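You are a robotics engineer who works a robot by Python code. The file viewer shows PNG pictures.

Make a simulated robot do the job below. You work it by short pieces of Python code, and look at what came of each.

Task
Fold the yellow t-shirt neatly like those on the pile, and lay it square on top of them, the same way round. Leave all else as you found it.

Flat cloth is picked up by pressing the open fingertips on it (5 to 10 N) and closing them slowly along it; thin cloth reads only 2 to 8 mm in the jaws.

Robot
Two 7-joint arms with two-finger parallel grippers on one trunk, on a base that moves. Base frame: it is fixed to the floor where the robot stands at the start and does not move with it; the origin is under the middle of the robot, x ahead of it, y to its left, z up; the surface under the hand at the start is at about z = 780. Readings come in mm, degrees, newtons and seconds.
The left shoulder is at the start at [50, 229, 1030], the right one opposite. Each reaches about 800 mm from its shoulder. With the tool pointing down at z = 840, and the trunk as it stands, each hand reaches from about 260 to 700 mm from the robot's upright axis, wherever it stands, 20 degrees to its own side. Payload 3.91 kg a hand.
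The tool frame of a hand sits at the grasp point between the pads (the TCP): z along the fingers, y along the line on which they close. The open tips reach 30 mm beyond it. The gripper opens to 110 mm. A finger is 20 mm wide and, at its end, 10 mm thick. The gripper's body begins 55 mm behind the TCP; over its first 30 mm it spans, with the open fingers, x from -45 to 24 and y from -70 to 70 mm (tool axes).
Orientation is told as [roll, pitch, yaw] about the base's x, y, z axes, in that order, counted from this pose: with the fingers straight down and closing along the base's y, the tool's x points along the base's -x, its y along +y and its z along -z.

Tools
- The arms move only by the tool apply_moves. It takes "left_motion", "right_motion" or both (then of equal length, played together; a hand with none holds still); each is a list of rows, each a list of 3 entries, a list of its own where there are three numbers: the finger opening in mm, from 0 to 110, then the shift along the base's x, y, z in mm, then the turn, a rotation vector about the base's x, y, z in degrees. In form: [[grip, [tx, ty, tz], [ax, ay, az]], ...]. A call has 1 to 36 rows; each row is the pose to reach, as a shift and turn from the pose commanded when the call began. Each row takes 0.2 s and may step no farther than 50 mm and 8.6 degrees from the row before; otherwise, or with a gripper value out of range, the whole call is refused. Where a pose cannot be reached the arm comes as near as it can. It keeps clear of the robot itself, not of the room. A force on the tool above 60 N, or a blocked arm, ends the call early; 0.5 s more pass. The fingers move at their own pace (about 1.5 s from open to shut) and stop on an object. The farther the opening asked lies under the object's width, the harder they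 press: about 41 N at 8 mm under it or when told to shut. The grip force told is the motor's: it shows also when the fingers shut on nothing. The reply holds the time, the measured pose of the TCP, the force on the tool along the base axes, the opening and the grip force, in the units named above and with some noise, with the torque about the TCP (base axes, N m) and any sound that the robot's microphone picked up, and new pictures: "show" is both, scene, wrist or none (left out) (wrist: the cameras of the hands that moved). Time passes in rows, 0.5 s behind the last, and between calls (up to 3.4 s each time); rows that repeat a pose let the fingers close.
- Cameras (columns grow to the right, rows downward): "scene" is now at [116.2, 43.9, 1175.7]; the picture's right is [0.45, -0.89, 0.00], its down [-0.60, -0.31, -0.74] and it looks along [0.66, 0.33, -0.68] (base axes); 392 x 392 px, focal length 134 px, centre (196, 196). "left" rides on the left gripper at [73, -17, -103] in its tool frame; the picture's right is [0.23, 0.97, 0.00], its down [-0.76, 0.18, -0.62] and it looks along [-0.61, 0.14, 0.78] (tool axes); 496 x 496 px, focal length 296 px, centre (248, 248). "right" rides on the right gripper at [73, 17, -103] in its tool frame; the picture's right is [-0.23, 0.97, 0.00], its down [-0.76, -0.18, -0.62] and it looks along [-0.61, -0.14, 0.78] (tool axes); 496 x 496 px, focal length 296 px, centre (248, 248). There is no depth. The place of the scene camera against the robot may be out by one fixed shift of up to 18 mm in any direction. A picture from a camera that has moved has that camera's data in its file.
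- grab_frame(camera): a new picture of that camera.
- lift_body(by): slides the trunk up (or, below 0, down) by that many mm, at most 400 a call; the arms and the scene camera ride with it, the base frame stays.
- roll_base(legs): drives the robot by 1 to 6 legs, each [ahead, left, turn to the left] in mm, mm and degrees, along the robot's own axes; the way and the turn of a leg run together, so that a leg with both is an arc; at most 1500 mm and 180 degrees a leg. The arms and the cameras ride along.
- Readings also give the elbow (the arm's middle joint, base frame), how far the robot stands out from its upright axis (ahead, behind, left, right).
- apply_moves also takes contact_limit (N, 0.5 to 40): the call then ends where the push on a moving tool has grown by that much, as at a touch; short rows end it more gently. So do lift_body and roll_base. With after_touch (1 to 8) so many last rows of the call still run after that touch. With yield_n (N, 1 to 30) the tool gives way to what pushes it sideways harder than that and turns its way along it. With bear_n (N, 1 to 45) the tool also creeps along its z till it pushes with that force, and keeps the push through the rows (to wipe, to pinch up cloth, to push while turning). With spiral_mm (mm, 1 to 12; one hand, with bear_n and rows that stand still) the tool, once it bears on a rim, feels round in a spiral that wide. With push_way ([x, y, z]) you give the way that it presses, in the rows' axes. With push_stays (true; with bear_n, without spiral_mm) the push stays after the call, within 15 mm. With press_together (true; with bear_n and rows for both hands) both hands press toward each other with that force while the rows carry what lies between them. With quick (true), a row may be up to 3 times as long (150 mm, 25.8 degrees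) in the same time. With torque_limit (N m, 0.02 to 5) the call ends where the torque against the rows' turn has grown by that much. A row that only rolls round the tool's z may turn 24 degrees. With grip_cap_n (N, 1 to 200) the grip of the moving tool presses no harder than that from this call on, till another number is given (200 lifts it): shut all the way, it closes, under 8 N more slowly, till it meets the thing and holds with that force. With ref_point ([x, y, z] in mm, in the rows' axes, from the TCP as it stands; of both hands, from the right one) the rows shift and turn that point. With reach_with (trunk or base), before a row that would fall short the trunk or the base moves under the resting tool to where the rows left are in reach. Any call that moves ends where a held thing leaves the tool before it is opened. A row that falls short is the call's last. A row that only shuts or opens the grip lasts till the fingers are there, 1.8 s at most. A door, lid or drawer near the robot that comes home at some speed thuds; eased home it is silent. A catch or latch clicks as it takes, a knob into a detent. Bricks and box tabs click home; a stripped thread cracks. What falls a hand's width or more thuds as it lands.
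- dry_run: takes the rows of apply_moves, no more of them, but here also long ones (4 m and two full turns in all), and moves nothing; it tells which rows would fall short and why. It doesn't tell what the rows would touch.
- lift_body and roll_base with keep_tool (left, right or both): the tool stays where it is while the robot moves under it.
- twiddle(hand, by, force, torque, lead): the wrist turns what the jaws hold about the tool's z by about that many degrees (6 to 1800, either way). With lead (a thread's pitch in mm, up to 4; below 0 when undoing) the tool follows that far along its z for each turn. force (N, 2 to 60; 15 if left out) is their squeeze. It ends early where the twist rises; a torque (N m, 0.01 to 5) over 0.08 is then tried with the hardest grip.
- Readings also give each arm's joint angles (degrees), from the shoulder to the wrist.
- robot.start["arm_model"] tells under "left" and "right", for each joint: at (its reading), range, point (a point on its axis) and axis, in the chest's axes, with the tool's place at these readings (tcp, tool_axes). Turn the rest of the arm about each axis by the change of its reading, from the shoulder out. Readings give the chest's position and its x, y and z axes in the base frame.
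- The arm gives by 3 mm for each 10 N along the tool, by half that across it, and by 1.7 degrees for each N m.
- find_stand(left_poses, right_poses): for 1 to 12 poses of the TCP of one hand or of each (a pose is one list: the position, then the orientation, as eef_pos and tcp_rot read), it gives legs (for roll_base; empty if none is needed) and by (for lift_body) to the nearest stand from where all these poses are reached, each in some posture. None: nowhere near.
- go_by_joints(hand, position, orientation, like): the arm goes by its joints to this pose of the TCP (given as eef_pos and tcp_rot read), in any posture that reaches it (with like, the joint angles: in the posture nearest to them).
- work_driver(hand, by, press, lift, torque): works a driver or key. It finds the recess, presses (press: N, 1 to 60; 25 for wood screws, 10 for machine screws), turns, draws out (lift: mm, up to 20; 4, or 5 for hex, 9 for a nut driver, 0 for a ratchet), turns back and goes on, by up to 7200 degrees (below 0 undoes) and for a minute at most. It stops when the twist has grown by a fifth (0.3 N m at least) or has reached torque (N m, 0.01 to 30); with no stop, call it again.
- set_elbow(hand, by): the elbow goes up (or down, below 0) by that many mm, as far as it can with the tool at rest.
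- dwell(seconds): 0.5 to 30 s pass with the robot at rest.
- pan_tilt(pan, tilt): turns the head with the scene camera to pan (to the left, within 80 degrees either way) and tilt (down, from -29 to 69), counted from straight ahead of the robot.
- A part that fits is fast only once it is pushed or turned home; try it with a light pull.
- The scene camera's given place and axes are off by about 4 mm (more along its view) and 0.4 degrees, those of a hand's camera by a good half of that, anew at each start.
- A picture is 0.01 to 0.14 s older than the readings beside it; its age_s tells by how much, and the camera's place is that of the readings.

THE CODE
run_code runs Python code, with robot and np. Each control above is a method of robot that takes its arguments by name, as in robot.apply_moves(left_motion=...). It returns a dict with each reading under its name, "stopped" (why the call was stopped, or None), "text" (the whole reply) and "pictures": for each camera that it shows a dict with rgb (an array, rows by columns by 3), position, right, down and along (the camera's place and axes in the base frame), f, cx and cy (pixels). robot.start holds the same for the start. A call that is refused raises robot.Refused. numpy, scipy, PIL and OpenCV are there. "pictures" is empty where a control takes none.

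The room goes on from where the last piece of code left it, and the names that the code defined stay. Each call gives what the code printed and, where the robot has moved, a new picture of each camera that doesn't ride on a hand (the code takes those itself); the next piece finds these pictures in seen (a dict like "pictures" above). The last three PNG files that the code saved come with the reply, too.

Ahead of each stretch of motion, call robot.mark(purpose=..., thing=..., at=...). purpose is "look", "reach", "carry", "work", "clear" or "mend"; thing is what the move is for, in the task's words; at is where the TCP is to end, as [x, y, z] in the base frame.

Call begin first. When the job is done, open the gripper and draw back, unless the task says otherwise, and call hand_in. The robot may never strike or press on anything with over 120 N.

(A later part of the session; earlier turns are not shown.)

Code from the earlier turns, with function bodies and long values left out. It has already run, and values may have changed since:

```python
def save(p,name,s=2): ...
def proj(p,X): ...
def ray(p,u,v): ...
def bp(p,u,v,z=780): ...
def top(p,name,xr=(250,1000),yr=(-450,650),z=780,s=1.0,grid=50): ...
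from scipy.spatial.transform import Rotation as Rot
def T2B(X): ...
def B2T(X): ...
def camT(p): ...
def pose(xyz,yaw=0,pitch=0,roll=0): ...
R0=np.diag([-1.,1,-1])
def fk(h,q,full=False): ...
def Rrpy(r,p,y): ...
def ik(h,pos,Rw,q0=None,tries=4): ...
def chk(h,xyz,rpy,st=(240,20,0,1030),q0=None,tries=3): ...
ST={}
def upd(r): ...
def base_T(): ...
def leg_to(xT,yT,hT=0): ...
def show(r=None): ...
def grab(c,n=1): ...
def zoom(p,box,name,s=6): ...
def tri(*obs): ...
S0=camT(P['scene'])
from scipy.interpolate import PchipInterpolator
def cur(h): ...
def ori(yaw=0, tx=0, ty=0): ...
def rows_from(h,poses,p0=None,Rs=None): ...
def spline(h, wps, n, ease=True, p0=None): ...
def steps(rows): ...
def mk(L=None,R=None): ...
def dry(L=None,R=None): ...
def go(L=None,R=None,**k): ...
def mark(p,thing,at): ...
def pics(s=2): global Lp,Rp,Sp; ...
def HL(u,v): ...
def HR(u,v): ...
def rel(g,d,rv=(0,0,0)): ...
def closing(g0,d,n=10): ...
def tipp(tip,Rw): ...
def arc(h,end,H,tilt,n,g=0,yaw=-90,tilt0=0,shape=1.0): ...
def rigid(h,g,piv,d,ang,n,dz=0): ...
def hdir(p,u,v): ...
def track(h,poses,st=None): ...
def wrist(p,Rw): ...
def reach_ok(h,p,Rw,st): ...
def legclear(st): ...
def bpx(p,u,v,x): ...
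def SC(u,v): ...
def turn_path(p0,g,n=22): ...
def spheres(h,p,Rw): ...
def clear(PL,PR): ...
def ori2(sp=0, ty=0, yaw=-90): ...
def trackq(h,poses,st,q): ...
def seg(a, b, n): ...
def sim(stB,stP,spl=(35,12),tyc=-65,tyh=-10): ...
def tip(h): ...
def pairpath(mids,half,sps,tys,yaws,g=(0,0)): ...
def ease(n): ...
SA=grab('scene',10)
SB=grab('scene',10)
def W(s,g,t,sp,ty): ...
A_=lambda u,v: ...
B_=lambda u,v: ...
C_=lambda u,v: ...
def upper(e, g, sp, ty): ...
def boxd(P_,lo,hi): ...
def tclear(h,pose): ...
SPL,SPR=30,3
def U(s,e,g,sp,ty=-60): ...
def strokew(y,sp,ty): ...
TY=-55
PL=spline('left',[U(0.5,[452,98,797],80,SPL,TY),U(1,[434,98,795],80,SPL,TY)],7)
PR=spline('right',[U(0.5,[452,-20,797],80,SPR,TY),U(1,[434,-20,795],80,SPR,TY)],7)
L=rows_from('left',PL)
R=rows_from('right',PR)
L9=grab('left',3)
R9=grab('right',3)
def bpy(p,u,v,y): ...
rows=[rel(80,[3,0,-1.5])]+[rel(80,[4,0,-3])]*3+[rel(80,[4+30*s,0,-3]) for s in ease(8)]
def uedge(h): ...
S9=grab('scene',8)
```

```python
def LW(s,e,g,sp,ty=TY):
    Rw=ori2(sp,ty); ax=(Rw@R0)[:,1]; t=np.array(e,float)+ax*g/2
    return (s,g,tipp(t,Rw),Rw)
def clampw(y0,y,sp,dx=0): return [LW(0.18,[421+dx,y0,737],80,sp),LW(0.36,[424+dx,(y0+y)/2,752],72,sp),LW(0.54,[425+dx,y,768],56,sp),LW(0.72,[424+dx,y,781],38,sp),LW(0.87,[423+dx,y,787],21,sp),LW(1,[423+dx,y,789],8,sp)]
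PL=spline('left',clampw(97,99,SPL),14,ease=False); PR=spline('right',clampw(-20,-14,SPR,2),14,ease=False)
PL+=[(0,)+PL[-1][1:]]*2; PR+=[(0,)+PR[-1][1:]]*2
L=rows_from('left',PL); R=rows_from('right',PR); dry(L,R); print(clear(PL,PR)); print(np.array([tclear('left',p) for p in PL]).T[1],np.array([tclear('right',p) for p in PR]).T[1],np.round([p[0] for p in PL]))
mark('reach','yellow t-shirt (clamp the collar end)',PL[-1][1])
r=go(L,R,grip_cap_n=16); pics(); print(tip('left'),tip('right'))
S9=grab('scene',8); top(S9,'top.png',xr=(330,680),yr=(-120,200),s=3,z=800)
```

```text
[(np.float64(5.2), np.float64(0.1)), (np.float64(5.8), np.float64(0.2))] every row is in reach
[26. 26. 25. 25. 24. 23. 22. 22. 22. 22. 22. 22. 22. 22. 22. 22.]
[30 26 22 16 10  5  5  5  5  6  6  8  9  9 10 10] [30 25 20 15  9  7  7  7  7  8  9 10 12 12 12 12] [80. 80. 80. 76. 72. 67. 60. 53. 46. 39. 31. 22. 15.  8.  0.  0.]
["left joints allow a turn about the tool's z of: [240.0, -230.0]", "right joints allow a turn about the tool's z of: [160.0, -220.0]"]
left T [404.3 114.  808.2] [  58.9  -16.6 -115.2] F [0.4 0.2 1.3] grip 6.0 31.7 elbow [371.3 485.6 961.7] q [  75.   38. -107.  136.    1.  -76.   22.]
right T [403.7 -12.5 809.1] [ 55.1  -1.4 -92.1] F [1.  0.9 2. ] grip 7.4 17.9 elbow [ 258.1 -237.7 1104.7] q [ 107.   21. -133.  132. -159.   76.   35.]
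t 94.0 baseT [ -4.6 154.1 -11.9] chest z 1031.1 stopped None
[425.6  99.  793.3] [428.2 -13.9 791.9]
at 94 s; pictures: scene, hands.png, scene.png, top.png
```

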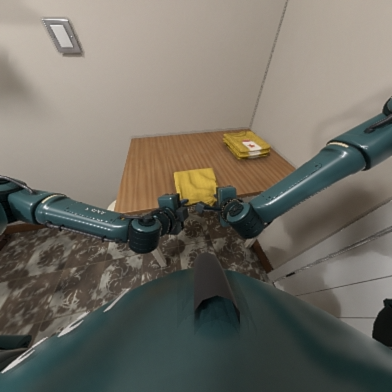

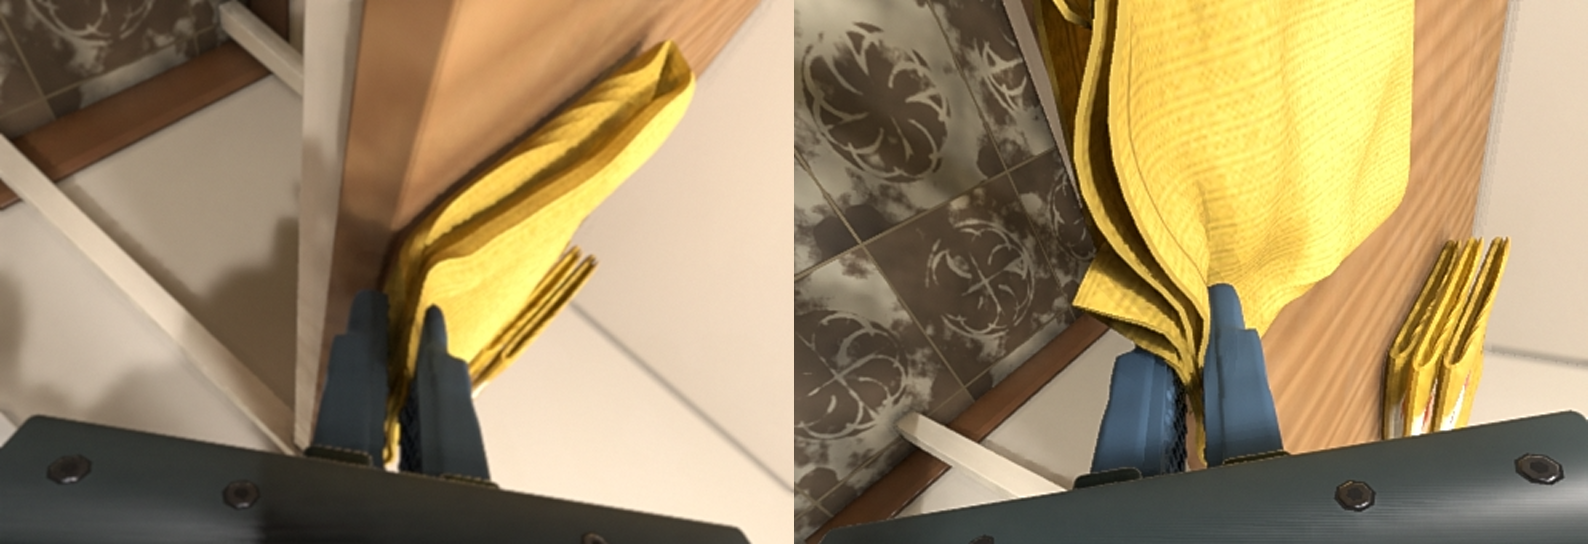

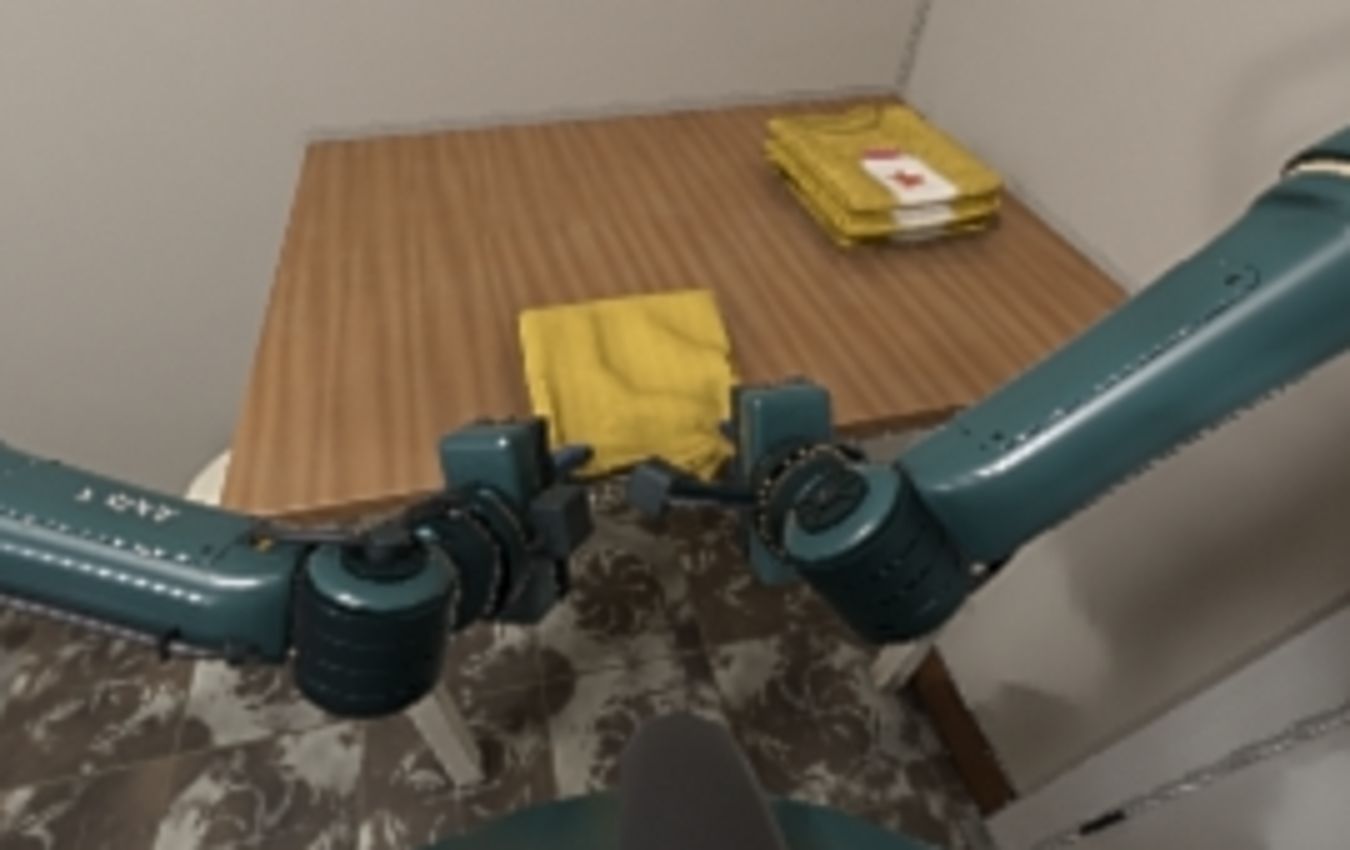

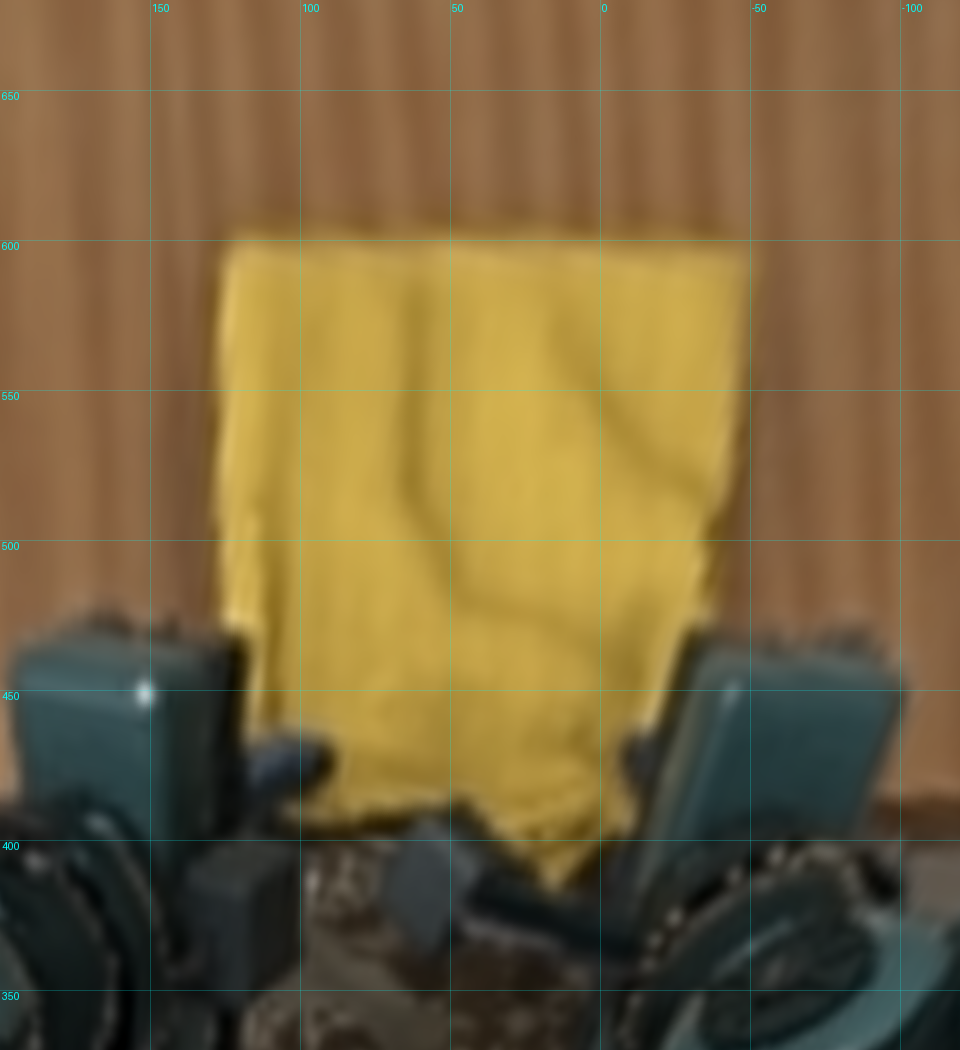

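```python
a_=lambda u,v:(SA,235+u/14,145+v/14); b_=lambda u,v:(SB,215+u/18,122+v/18); s0=lambda u,v:(S0,120+u/6,130+v/6)
for n,o in dict(NL=(a_(425,600),b_(455,530)),NR=(a_(1078,562),b_(1003,440),s0(1165,328)),FR=(a_(715,157),b_(640,165)),FL=(a_(178,175),b_(155,222)),neckR=(a_(548,140),b_(520,160)),star=(a_(678,498),b_(655,425))).items(): print(n,tri(*o))
print('NL+hand',tri(a_(425,600),b_(455,530),HR(1468,364)),'FL+hand',tri(a_(178,175),b_(155,222),HR(1508,238)))
R9=grab('right',3); zoom(R9,(340,130,470,290),'a.png',7)
top(SA,'b.png',xr=(600,920),yr=(-430,-140),s=3,z=832)
top(SB,'c.png',xr=(600,920),yr=(-430,-140),s=3,z=832)
```

```text
NL (array([ 644.1, -199.2,  838. ]), [array([0.1, 0. ]), array([-0.1,  0. ])])
NR (array([ 656.8, -368.9,  837.7]), [array([-0.4,  0.2]), array([0.1, 0.2]), array([ 0.3, -0.4])])
FR (array([ 838.1, -353.8,  843.1]), [array([-0.8,  0.2]), array([ 0.5, -0.2])])
FL (array([ 836.6, -186.2,  838.9]), [array([-0.2, -0. ]), array([0.2, 0. ])])
neckR (array([ 859.5, -317.7,  837.5]), [array([ 0.6, -0. ]), array([-0.4,  0.1])])
star (array([ 675.3, -272. ,  844.1]), [array([-0.3,  0. ]), array([ 0.2, -0.1])])
NL+hand (array([ 636.5, -189.6,  846.8]), [array([-0.9, -0.3]), array([-0.8, -0.7]), array([-3.4,  6.1])]) FL+hand (array([ 833. , -183.7,  841.3]), [array([-0.4, -0. ]), array([ 0. , -0.1]), array([-0.5,  1.2])])
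at 94 s; pictures: a.png, b.png, c.png
```

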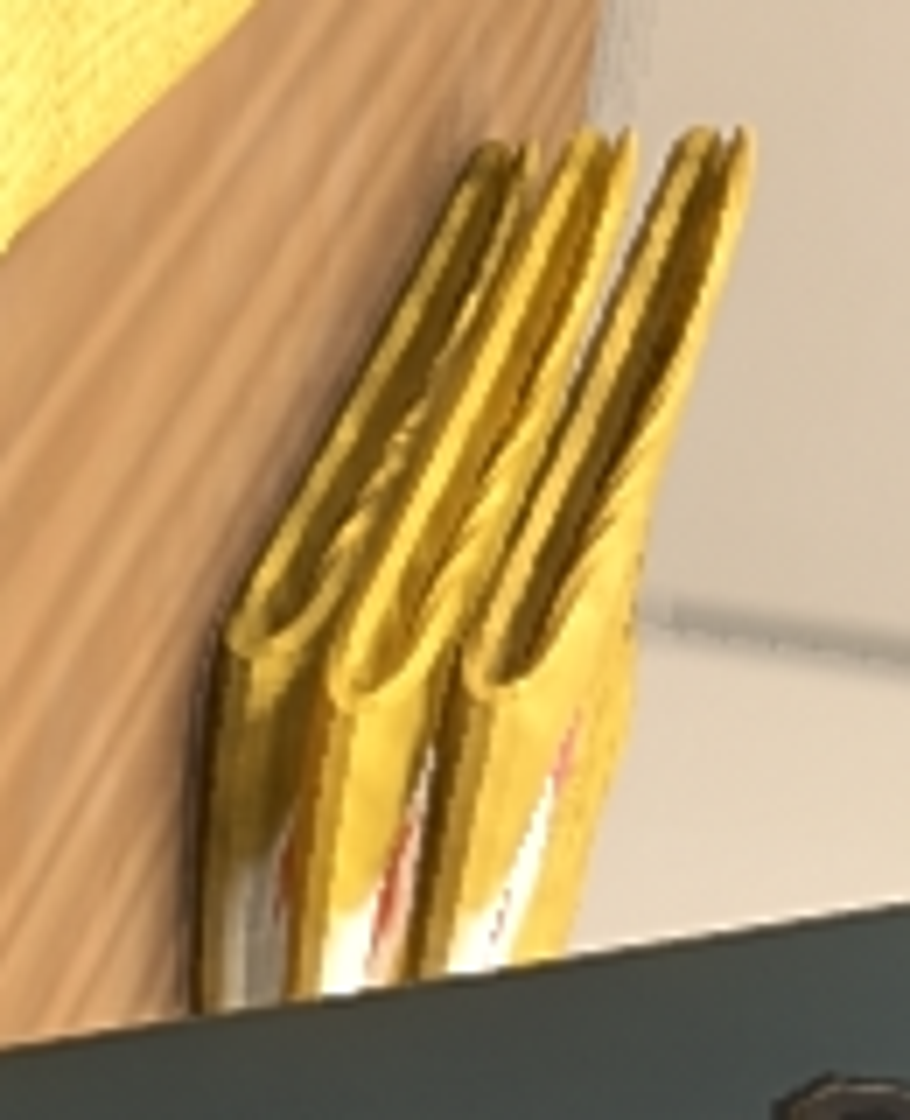

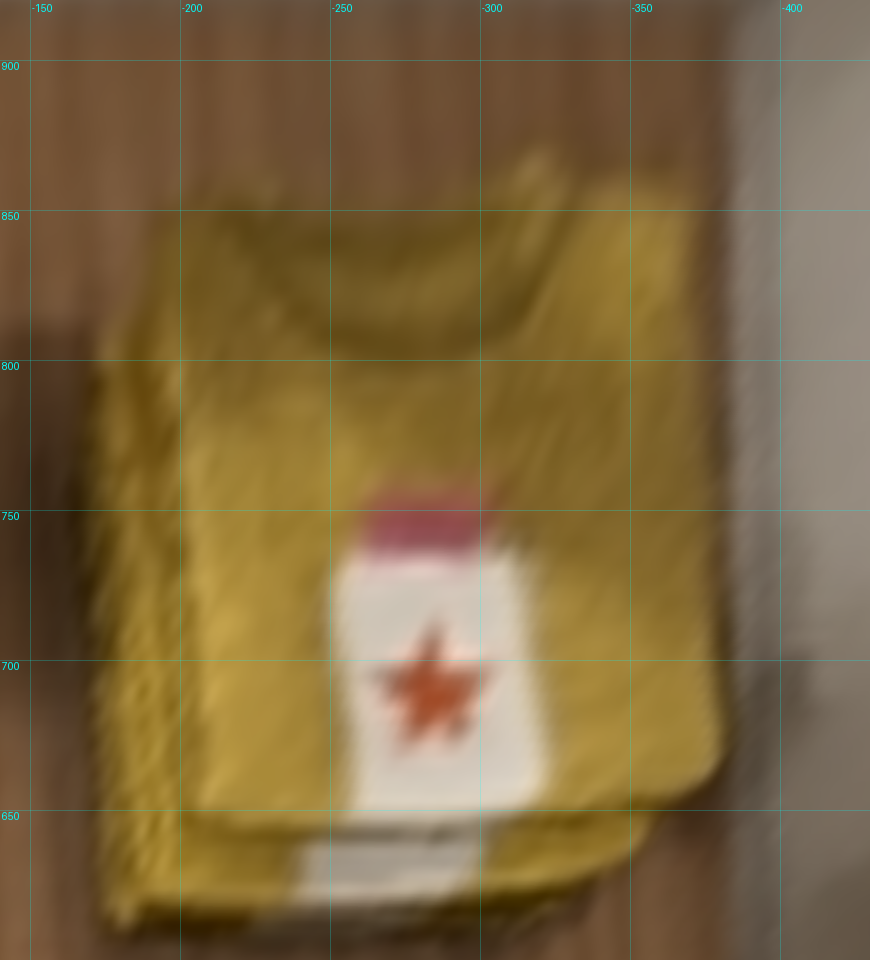

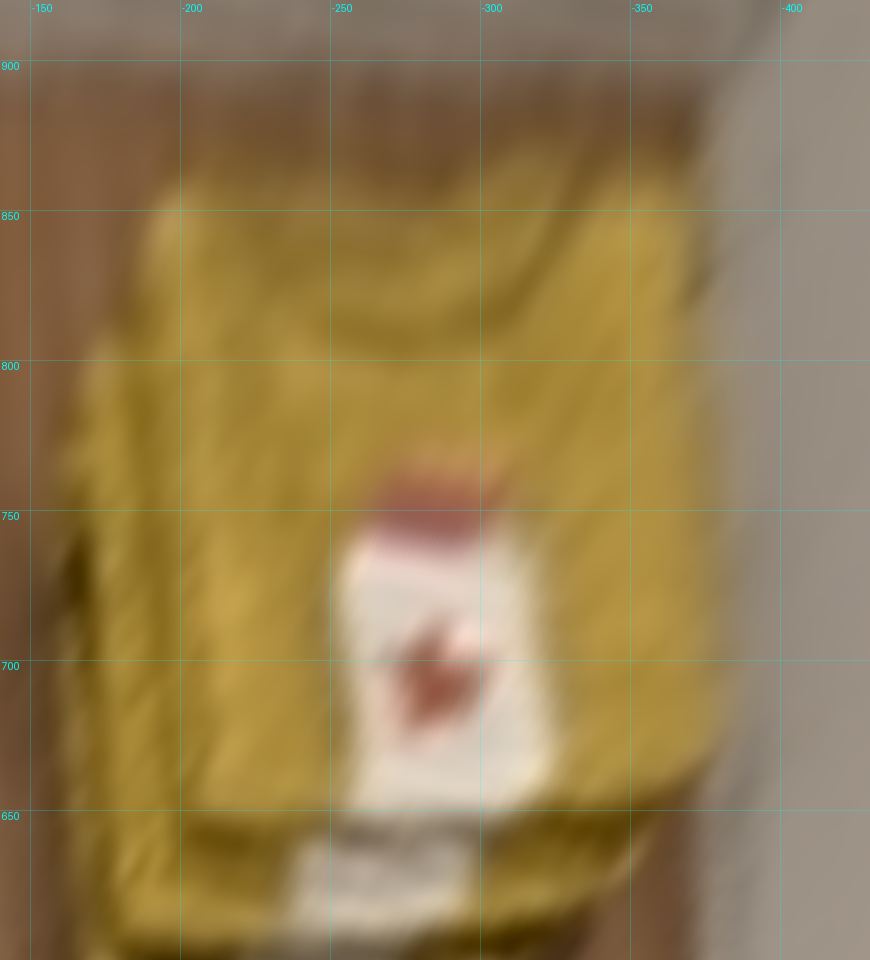

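```python
r_=lambda u,v:(R9,340+u/7,130+v/7)
print('NL',tri(a_(425,600),b_(455,530),r_(495,690)))
print('2nd NL',tri(a_(405,670),b_(425,615),r_(352,700)),'3rd NL',tri(a_(380,700),b_(425,660),r_(250,655)))
print('top profile',[bpy(*r_(u,v),y) for u,v,y in[(495,690,-198),(560,610,-197),(655,470,-193),(755,130,-185),(700,130,-185)]])
print('bottom',[bp(*r_(u,v),780) for u,v in[(222,630),(190,1010),(470,150)]])
```

```text
NL (array([ 648.5, -199.5,  836. ]), [array([-0.4, -0.4]), array([-0.5, -0.1]), array([-1.4,  3.4])])
2nd NL (array([ 642.2, -198.3,  815.2]), [array([-0.9, -0.1]), array([ 0.4, -0.2]), array([-0.5,  0.9])]) 3rd NL (array([ 652.8, -204.6,  793.7]), [array([-0.6, -0.4]), array([-0.3, -0.1]), array([-1.3,  2.8])])
top profile [array([ 653.4, -198. ,  836.3]), array([ 677.5, -197. ,  841.3]), array([ 719. , -193. ,  847.9]), array([ 840.5, -185. ,  843.1]), array([ 839.5, -185. ,  832.9])]
bottom [array([ 687.3, -222.7,  780. ]), array([ 676.8, -329.1,  780. ]), array([ 879.2, -212.4,  780. ])]
at 94 s; pictures: none, as the robot has not moved
```

```python
HALF=56.5; DL=2.6
def pk(m,ty,yaw,phi,g=0):
    # m: midpoint of the tips; phi: direction of the cloth from fold to clamps (180 = toward the robot, 90 = up, 0 = away)
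    Z=Rrpy(0,0,yaw); u=Z@[np.cos(np.radians(phi)),0,np.sin(np.radians(phi))]; out=[]
    for sg,sp in((1,SPL),(-1,SPR)):
        Rw=Z@ori2(sp,ty); out.append((g,tipp(np.array(m,float)+Z@[0,sg*HALF,0]+sg*DL*u,Rw),Rw))
    return out
def pkpath(keys,n,g=0):
    # keys: (s,x,y,z,ty,yaw,phi)
    K=np.array(keys,float); f=PchipInterpolator(K[:,0],K[:,1:]); V=f(ease(n))
    ps=[pk(v[:3],v[3],v[4],v[5],g) for v in V]; return [p[0] for p in ps],[p[1] for p in ps]
m0=(tip('left')+tip('right'))/2; print(m0)
stP=(240,25,-12,1030); b=base_T(); d=np.array([stP[0]-b[0],stP[1]-b[1]])
hold=np.array([715,-279.5])-d
LIFT=[(0,*m0,-55,0,180),(0.16,443,42.5,850,-52,0,160),(0.32,485,42,915,-40,0,130),(0.48,540,38,968,-26,0,102),(0.62,550,5,994,-17,0.5,90),(0.82,505,-90,1000,-8,2,90),(1,*hold,996,-3,3,90)]
PL,PR=pkpath(LIFT,26)
L=rows_from('left',PL); R=rows_from('right',PR); dry(L,R); print(clear(PL,PR))
st0=(*b,1030)
ol,ql=trackq('left',PL,st0,ST['left_joint angles']); orr,qr=trackq('right',PR,st0,ST['right_joint angles'])
print(ol[-1],orr[-1],sep='\n'); print('right elbow at pile',orr[-1][1]+[*d,0])
LAY=[(0,715,-279.5,996,-3,3,70),(0.35,762,-277,958,-2,3,45),(0.7,795,-275,905,0,3,20),(1,808,-274.5,868,0,3,0)]
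QL,QR=pkpath(LAY,10)
o1,_=trackq('left',QL,stP,ql); o2,_=trackq('right',QR,stP,qr)
for i in (0,3,6,9): print(o1[i][:3],o2[i][:3])
```

```text
[426.9  42.6 792.6]
[(np.float64(28.8), np.float64(4.4)), (np.float64(28.3), np.float64(4.4))] every row is in reach
[21. 21. 21. 21. 20. 20. 20. 20. 20. 20. 20. 20. 20. 20. 20. 20. 20. 20.
 20. 20. 20. 20. 20. 20. 20. 20.]
(np.float64(0.0), array([ 384.,  297., 1108.]), array([104.,   2., -80.,  68., 100., -75.,  -7.]), array([475., -42., 159.]))
(np.float64(0.0), array([ 179., -290., 1168.]), array([ 124.,   36., -112.,   74.,  -68.,   95.,  -71.]), array([ 528., -246.,  183.]))
right elbow at pile [ 423.6 -419.1 1168. ]
(np.float64(0.0), array([ 629.,  166., 1104.]), array([103.,   2., -80.,  66., 100., -75.,  -9.])) (np.float64(0.0), array([ 431., -415., 1166.]), array([ 122.,   35., -112.,   72.,  -68.,   94.,  -72.]))
(np.float64(0.0), array([ 632.,  157., 1081.]), array([ 99.,   0., -81.,  57., 100., -73., -18.])) (np.float64(0.0), array([ 466., -389., 1147.]), array([ 116.,   28., -113.,   60.,  -69.,   92.,  -77.]))
(np.float64(0.0), array([ 631.,  143., 1049.]), array([ 93.,  -2., -82.,  47., 100., -71., -27.])) (np.float64(0.0), array([ 500., -360., 1114.]), array([ 108.,   21., -114.,   48.,  -69.,   90.,  -82.]))
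(np.float64(0.0), array([ 630.,  138., 1033.]), array([ 90.,  -3., -83.,  44.,  99., -69., -30.])) (np.float64(0.0), array([ 509., -352., 1096.]), array([ 104.,   19., -114.,   44.,  -70.,   87.,  -83.]))
at 94 s; pictures: scene
```

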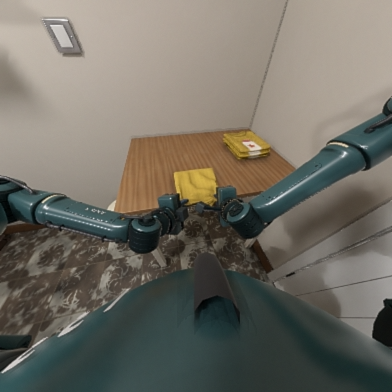

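```python
stP=(245,30,-12,1030); d=np.array([stP[0]-b[0],stP[1]-b[1]]); hold=np.array([715,-279.5])-d
LIFT[-1]=(1,*hold,996,-3,3,90)
PL,PR=pkpath(LIFT,28); L=rows_from('left',PL); R=rows_from('right',PR); dry(L,R)
mark('carry','folded yellow t-shirt, to the pile',[808,-218,895])
r=go(L,R); pics(); print(tip('left'),tip('right'))
```

```text
[(np.float64(26.8), np.float64(4.1)), (np.float64(26.3), np.float64(4.1))] every row is in reach
["left joints allow a turn about the tool's z of: [160.0, -200.0]", "right joints allow a turn about the tool's z of: [250.0, -100.0]"]
left T [ 461.5  -83.2 1022.7] [  3.4 -29.9 -88.8] F [ 0.7 -0.4 -0.5] grip 6.4 18.0 elbow [ 381.8  296.6 1114.1] q [105.   2. -82.  69. 102. -73.  -7.]
right T [ 465.1 -209.7 1021.6] [  2.6  -3.  -87.1] F [-0.2  0.9 -0.5] grip 7.0 17.5 elbow [ 176.  -292.2 1177.3] q [ 126.   37. -116.   76.  -66.   93.  -72.]
t 100.1 baseT [ -4.6 154.1 -11.9] chest z 1029.4 stopped None
[463.6 -98.  996.7] [ 466.6 -211.2  991.7]
at 100 s; pictures: scene, hands.png, scene.png
```

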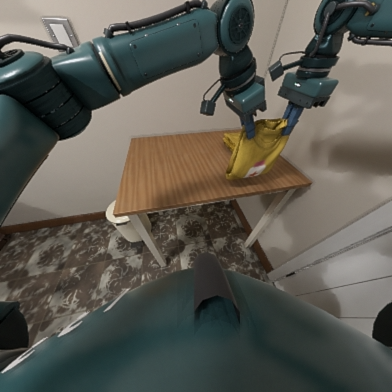

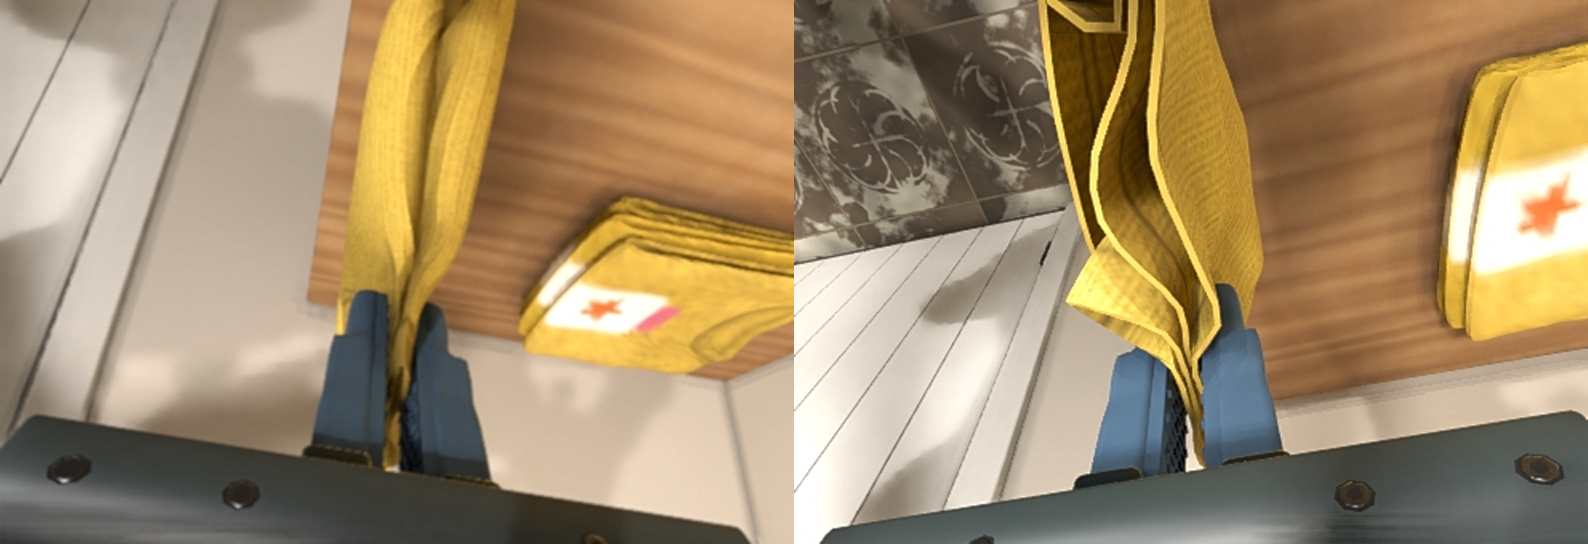

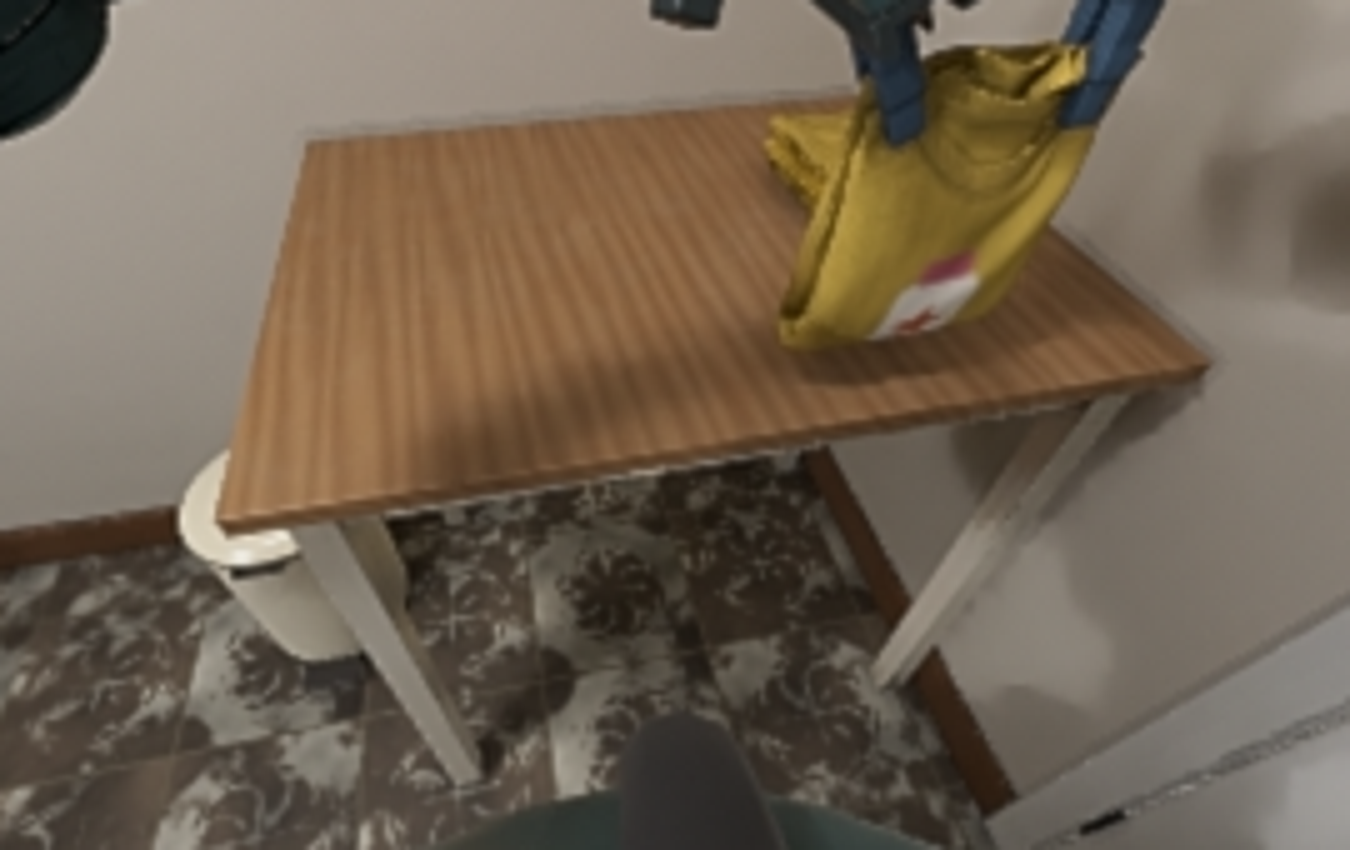

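```python
print('star',tri(HL(603,307),HR(1548,210),a_(678,498)))
print('NL',tri(HL(632,238),HR(1517,80),a_(425,600)),'NR',tri(HL(525,348),HR(1472,338),a_(1078,562)))
print('FR',tri(HL(690,372),a_(715,157)))
print('wall',tri(HL(724,381),a_(665,58)), 'table right edge',[bp(*HR(u,v),780) for u,v in[(1280,400),(1587,345)]],bp(*HL(307,300),780))
print('bottom',[bpx(*SC(u,v),466) for u,v in[(783,340),(870,342),(975,318)]])
zoom(Lp,(300,100,496,260),'a.png',6)
q=np.array(ST['right_joint angles']); pts=fk('right',q,True)[2]; c=base_T(); Rb=Rrpy(0,0,c[2])
sh=Rb@pts[1]+[*c[:2],1029]; el=Rb@pts[3]+[*c[:2],1029]; wr=Rb@pts[5]+[*c[:2],1029]; ax=(wr-sh)/np.linalg.norm(wr-sh)
for a in range(-10,-70,-10):
    e=sh+Rot.from_rotvec(ax*np.radians(a)).apply(el-sh); print(a,e-el,'y at pile',round(e[1]+d[1]))
print(ST['stands out'])
```

```text
star (array([ 685. , -276.4,  838.5]), [array([1.2, 0.9]), array([-6.4,  3.2]), array([-1. , -0.6])])
NL (array([ 654.3, -202.5,  830.5]), [array([0.2, 0.6]), array([-4.,  3.]), array([-0.8, -0.5])]) NR (array([ 659.3, -367.2,  838.4]), [array([1. , 0.3]), array([-4.1,  2.3]), array([-1.1, -0.4])])
FR (array([ 905.2, -407. ,  804.1]), [array([-0.4, -0.4]), array([-0. , -0.2])])
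wall (array([ 976.6, -422.5,  800.2]), [array([0.7, 0.6]), array([0. , 0.3])]) table right edge [array([ 527.4, -448.6,  780. ]), array([ 812.6, -445.2,  780. ])] [ 431.4 -448.6  780. ]
bottom [array([466. , -62.5, 843.8]), array([ 466., -136.,  829.]), array([ 466. , -221.3,  838.3])]
-10 [-6.3 14.5 25.3] y at pile -401
-20 [-10.6  33.1  48.2] y at pile -382
-30 [-12.8  55.4  67.9] y at pile -360
-40 [-12.7  80.5  84. ] y at pile -335
-50 [-10.5 107.7  95.9] y at pile -308
-60 [ -6.1 136.3 103.2] y at pile -279
[590.0, 295.0, 295.0, 472.0]
at 100 s; pictures: a.png
```

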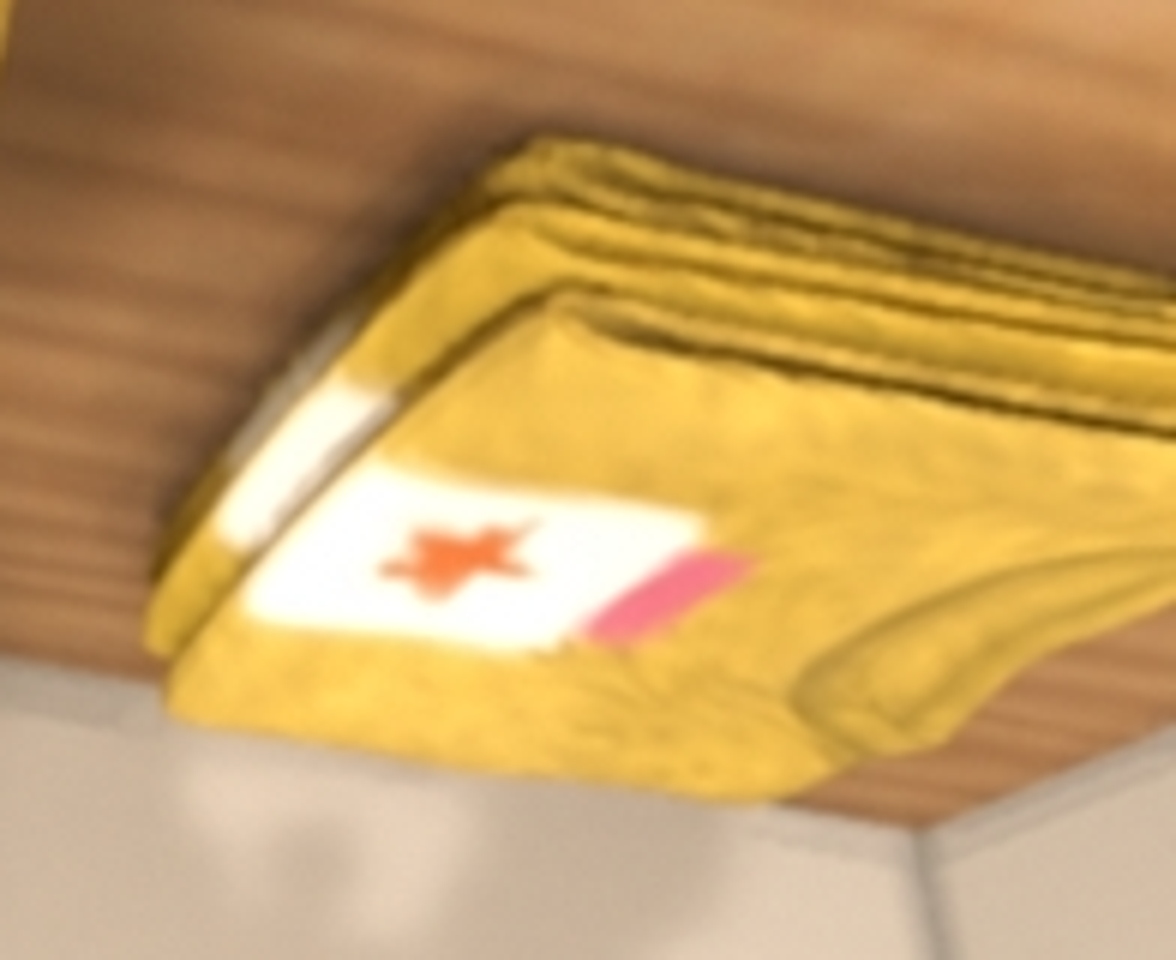

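```python
r=upd(robot.set_elbow(hand='right',by=62)); show()
ey=B2T(ST['right_elbow'])[1]+d[1]; print('elbow y at pile',ey)
if ey>-385:
    lg=leg_to(135,30,-12); print(lg)
    r=upd(robot.roll_base(legs=[lg])); show(); print(tip('left'),tip('right'),ST['stands out'])
pics(); zoom(Sp,(190,70,392,230),'scene.png',6)
```

```text
left T [ 461.8  -83.3 1022.7] [  3.4 -29.8 -88.8] F [ 0.2 -0.4 -0.8] grip 6.4 17.8 elbow [ 381.8  296.6 1114.1] q [105.   2. -82.  69. 102. -73.  -7.]
right T [ 465.2 -210.2 1021.6] [  2.6  -3.  -87.1] F [-0.2  0.4 -1. ] grip 7.0 17.0 elbow [ 161.  -251.5 1233.6] q [ 140.   27. -143.   76.  -46.   81.  -80.]
t 105.0 baseT [ -4.6 154.1 -11.9] chest z 1029.5 stopped None
elbow y at pile -375.5610470208785
[162.2772699799845, -92.48490901796022, -0.09151050741113664]
left T [ 598.2 -213.  1022.4] [  3.4 -29.8 -89.2] F [-0.7  0.3  0.1] grip 6.4 17.5 elbow [ 522.   168.5 1115.2] q [105.   2. -82.  69. 102. -73.  -7.]
right T [ 602.4 -338.1 1022.8] [  2.6  -3.1 -87.6] F [0.1 0.6 0.2] grip 7.0 17.4 elbow [ 296.3 -375.9 1234.3] q [ 140.   27. -143.   76.  -46.   81.  -80.]
t 106.8 baseT [136.1  25.9 -12.3] chest z 1028.7 stopped None
[ 600.2 -227.8  996.4] [ 603.8 -339.7  992.9] [591.0, 295.0, 295.0, 433.0]
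at 107 s; pictures: scene, hands.png, scene.png
```

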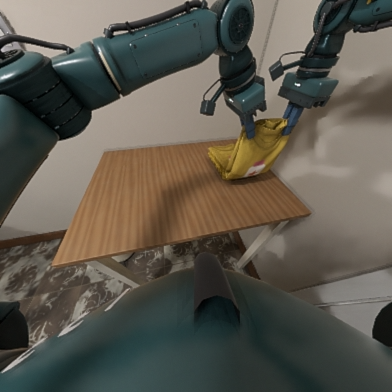

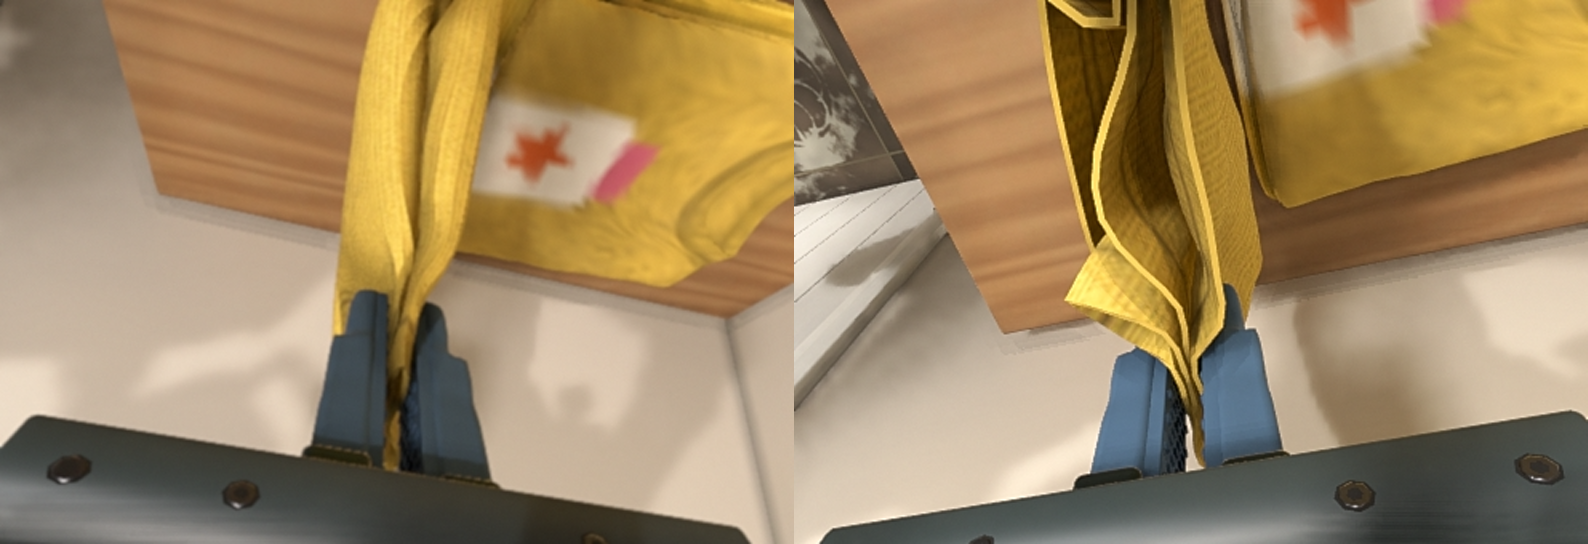

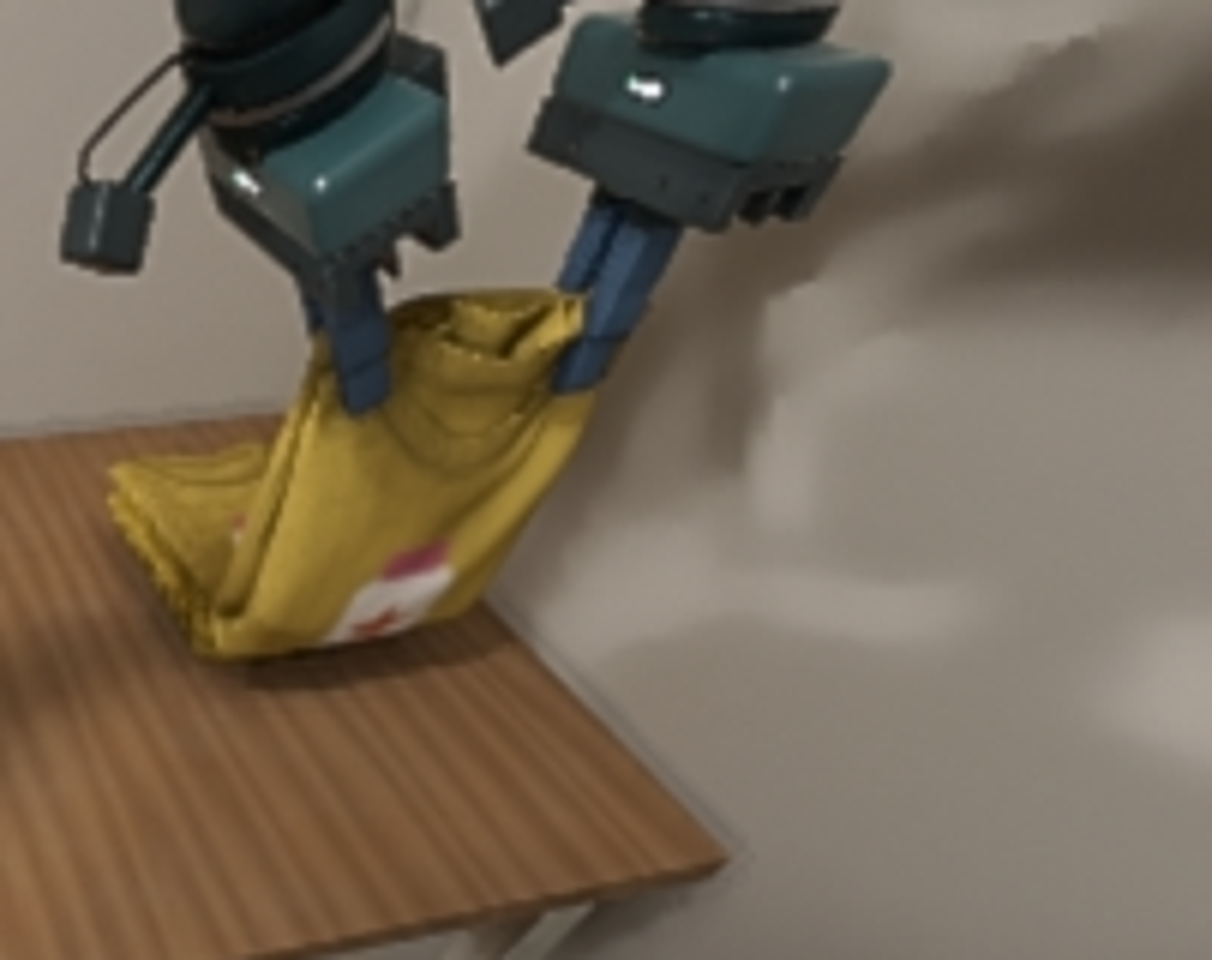

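```python
SZ=lambda u,v:(Sp,190+u/6,70+v/6)
print('bottom',[bpx(*SZ(u,v),x) for u,v,x in[(214,632,603),(230,657,595),(480,603,604),(375,627,585)]])
print('pile NR',tri(HR(1285,207),a_(1078,562)),bp(*HR(1285,207),836),'right side',bp(*HR(1587,128),843),'star',bp(*HL(537,155),841),tri(HL(537,155),a_(678,498)))
print('FR',bp(*HL(668,287),842),'neckR',bp(*HL(738,252),841),tri(HL(668,287),a_(715,157)))
```

```text
bottom [array([ 603. , -184. ,  856.9]), array([ 595. , -193.9,  842. ]), array([ 604. , -367.4,  848.3]), array([ 585. , -279.9,  858.5])]
pile NR (array([ 661.8, -371.7,  835.3]), [array([-1.5,  2.2]), array([-0.8, -0.2])]) [ 663.2 -369.6  836. ] right side [ 827.8 -357.6  843. ] star [ 684.8 -278.7  841. ] (array([ 689. , -285.1,  832.3]), [array([ 0.2, -0.3]), array([ 0.1, -0. ])])
FR [ 842.7 -358.3  842. ] neckR [ 857.8 -310.2  841. ] (array([ 847.6, -363.5,  837.9]), [array([-0.3,  0.3]), array([-0.1,  0. ])])
at 107 s; pictures: none, as the robot has not moved
```

```python
lg=leg_to(245,26,-12.2); print(lg)
r=upd(robot.roll_base(legs=[lg])); show(); print(tip('left'),tip('right'),ST['stands out'])
pics(); zoom(Sp,(190,70,392,230),'scene.png',6)
```

```text
[106.37011079178127, 23.164330180357076, 0.10848949258886398]
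left T [ 705.8 -209.3 1022.8] [  3.4 -29.8 -89.2] F [ 0.4 -0.  -0.1] grip 6.4 17.8 elbow [ 628.9  170.  1117. ] q [105.   2. -82.  69. 102. -73.  -7.]
right T [ 710.1 -337.4 1023. ] [  2.6  -3.1 -87.6] F [-0.7  0.8 -0.5] grip 7.0 16.7 elbow [ 405.7 -376.1 1233.3] q [ 140.   27. -143.   76.  -46.   81.  -80.]
t 109.4 baseT [242.8  26.4 -12.3] chest z 1030.6 stopped None
[ 707.8 -224.2  996.8] [ 711.5 -339.   993.1] [591.0, 295.0, 295.0, 433.0]
at 110 s; pictures: scene, hands.png, scene.png
```

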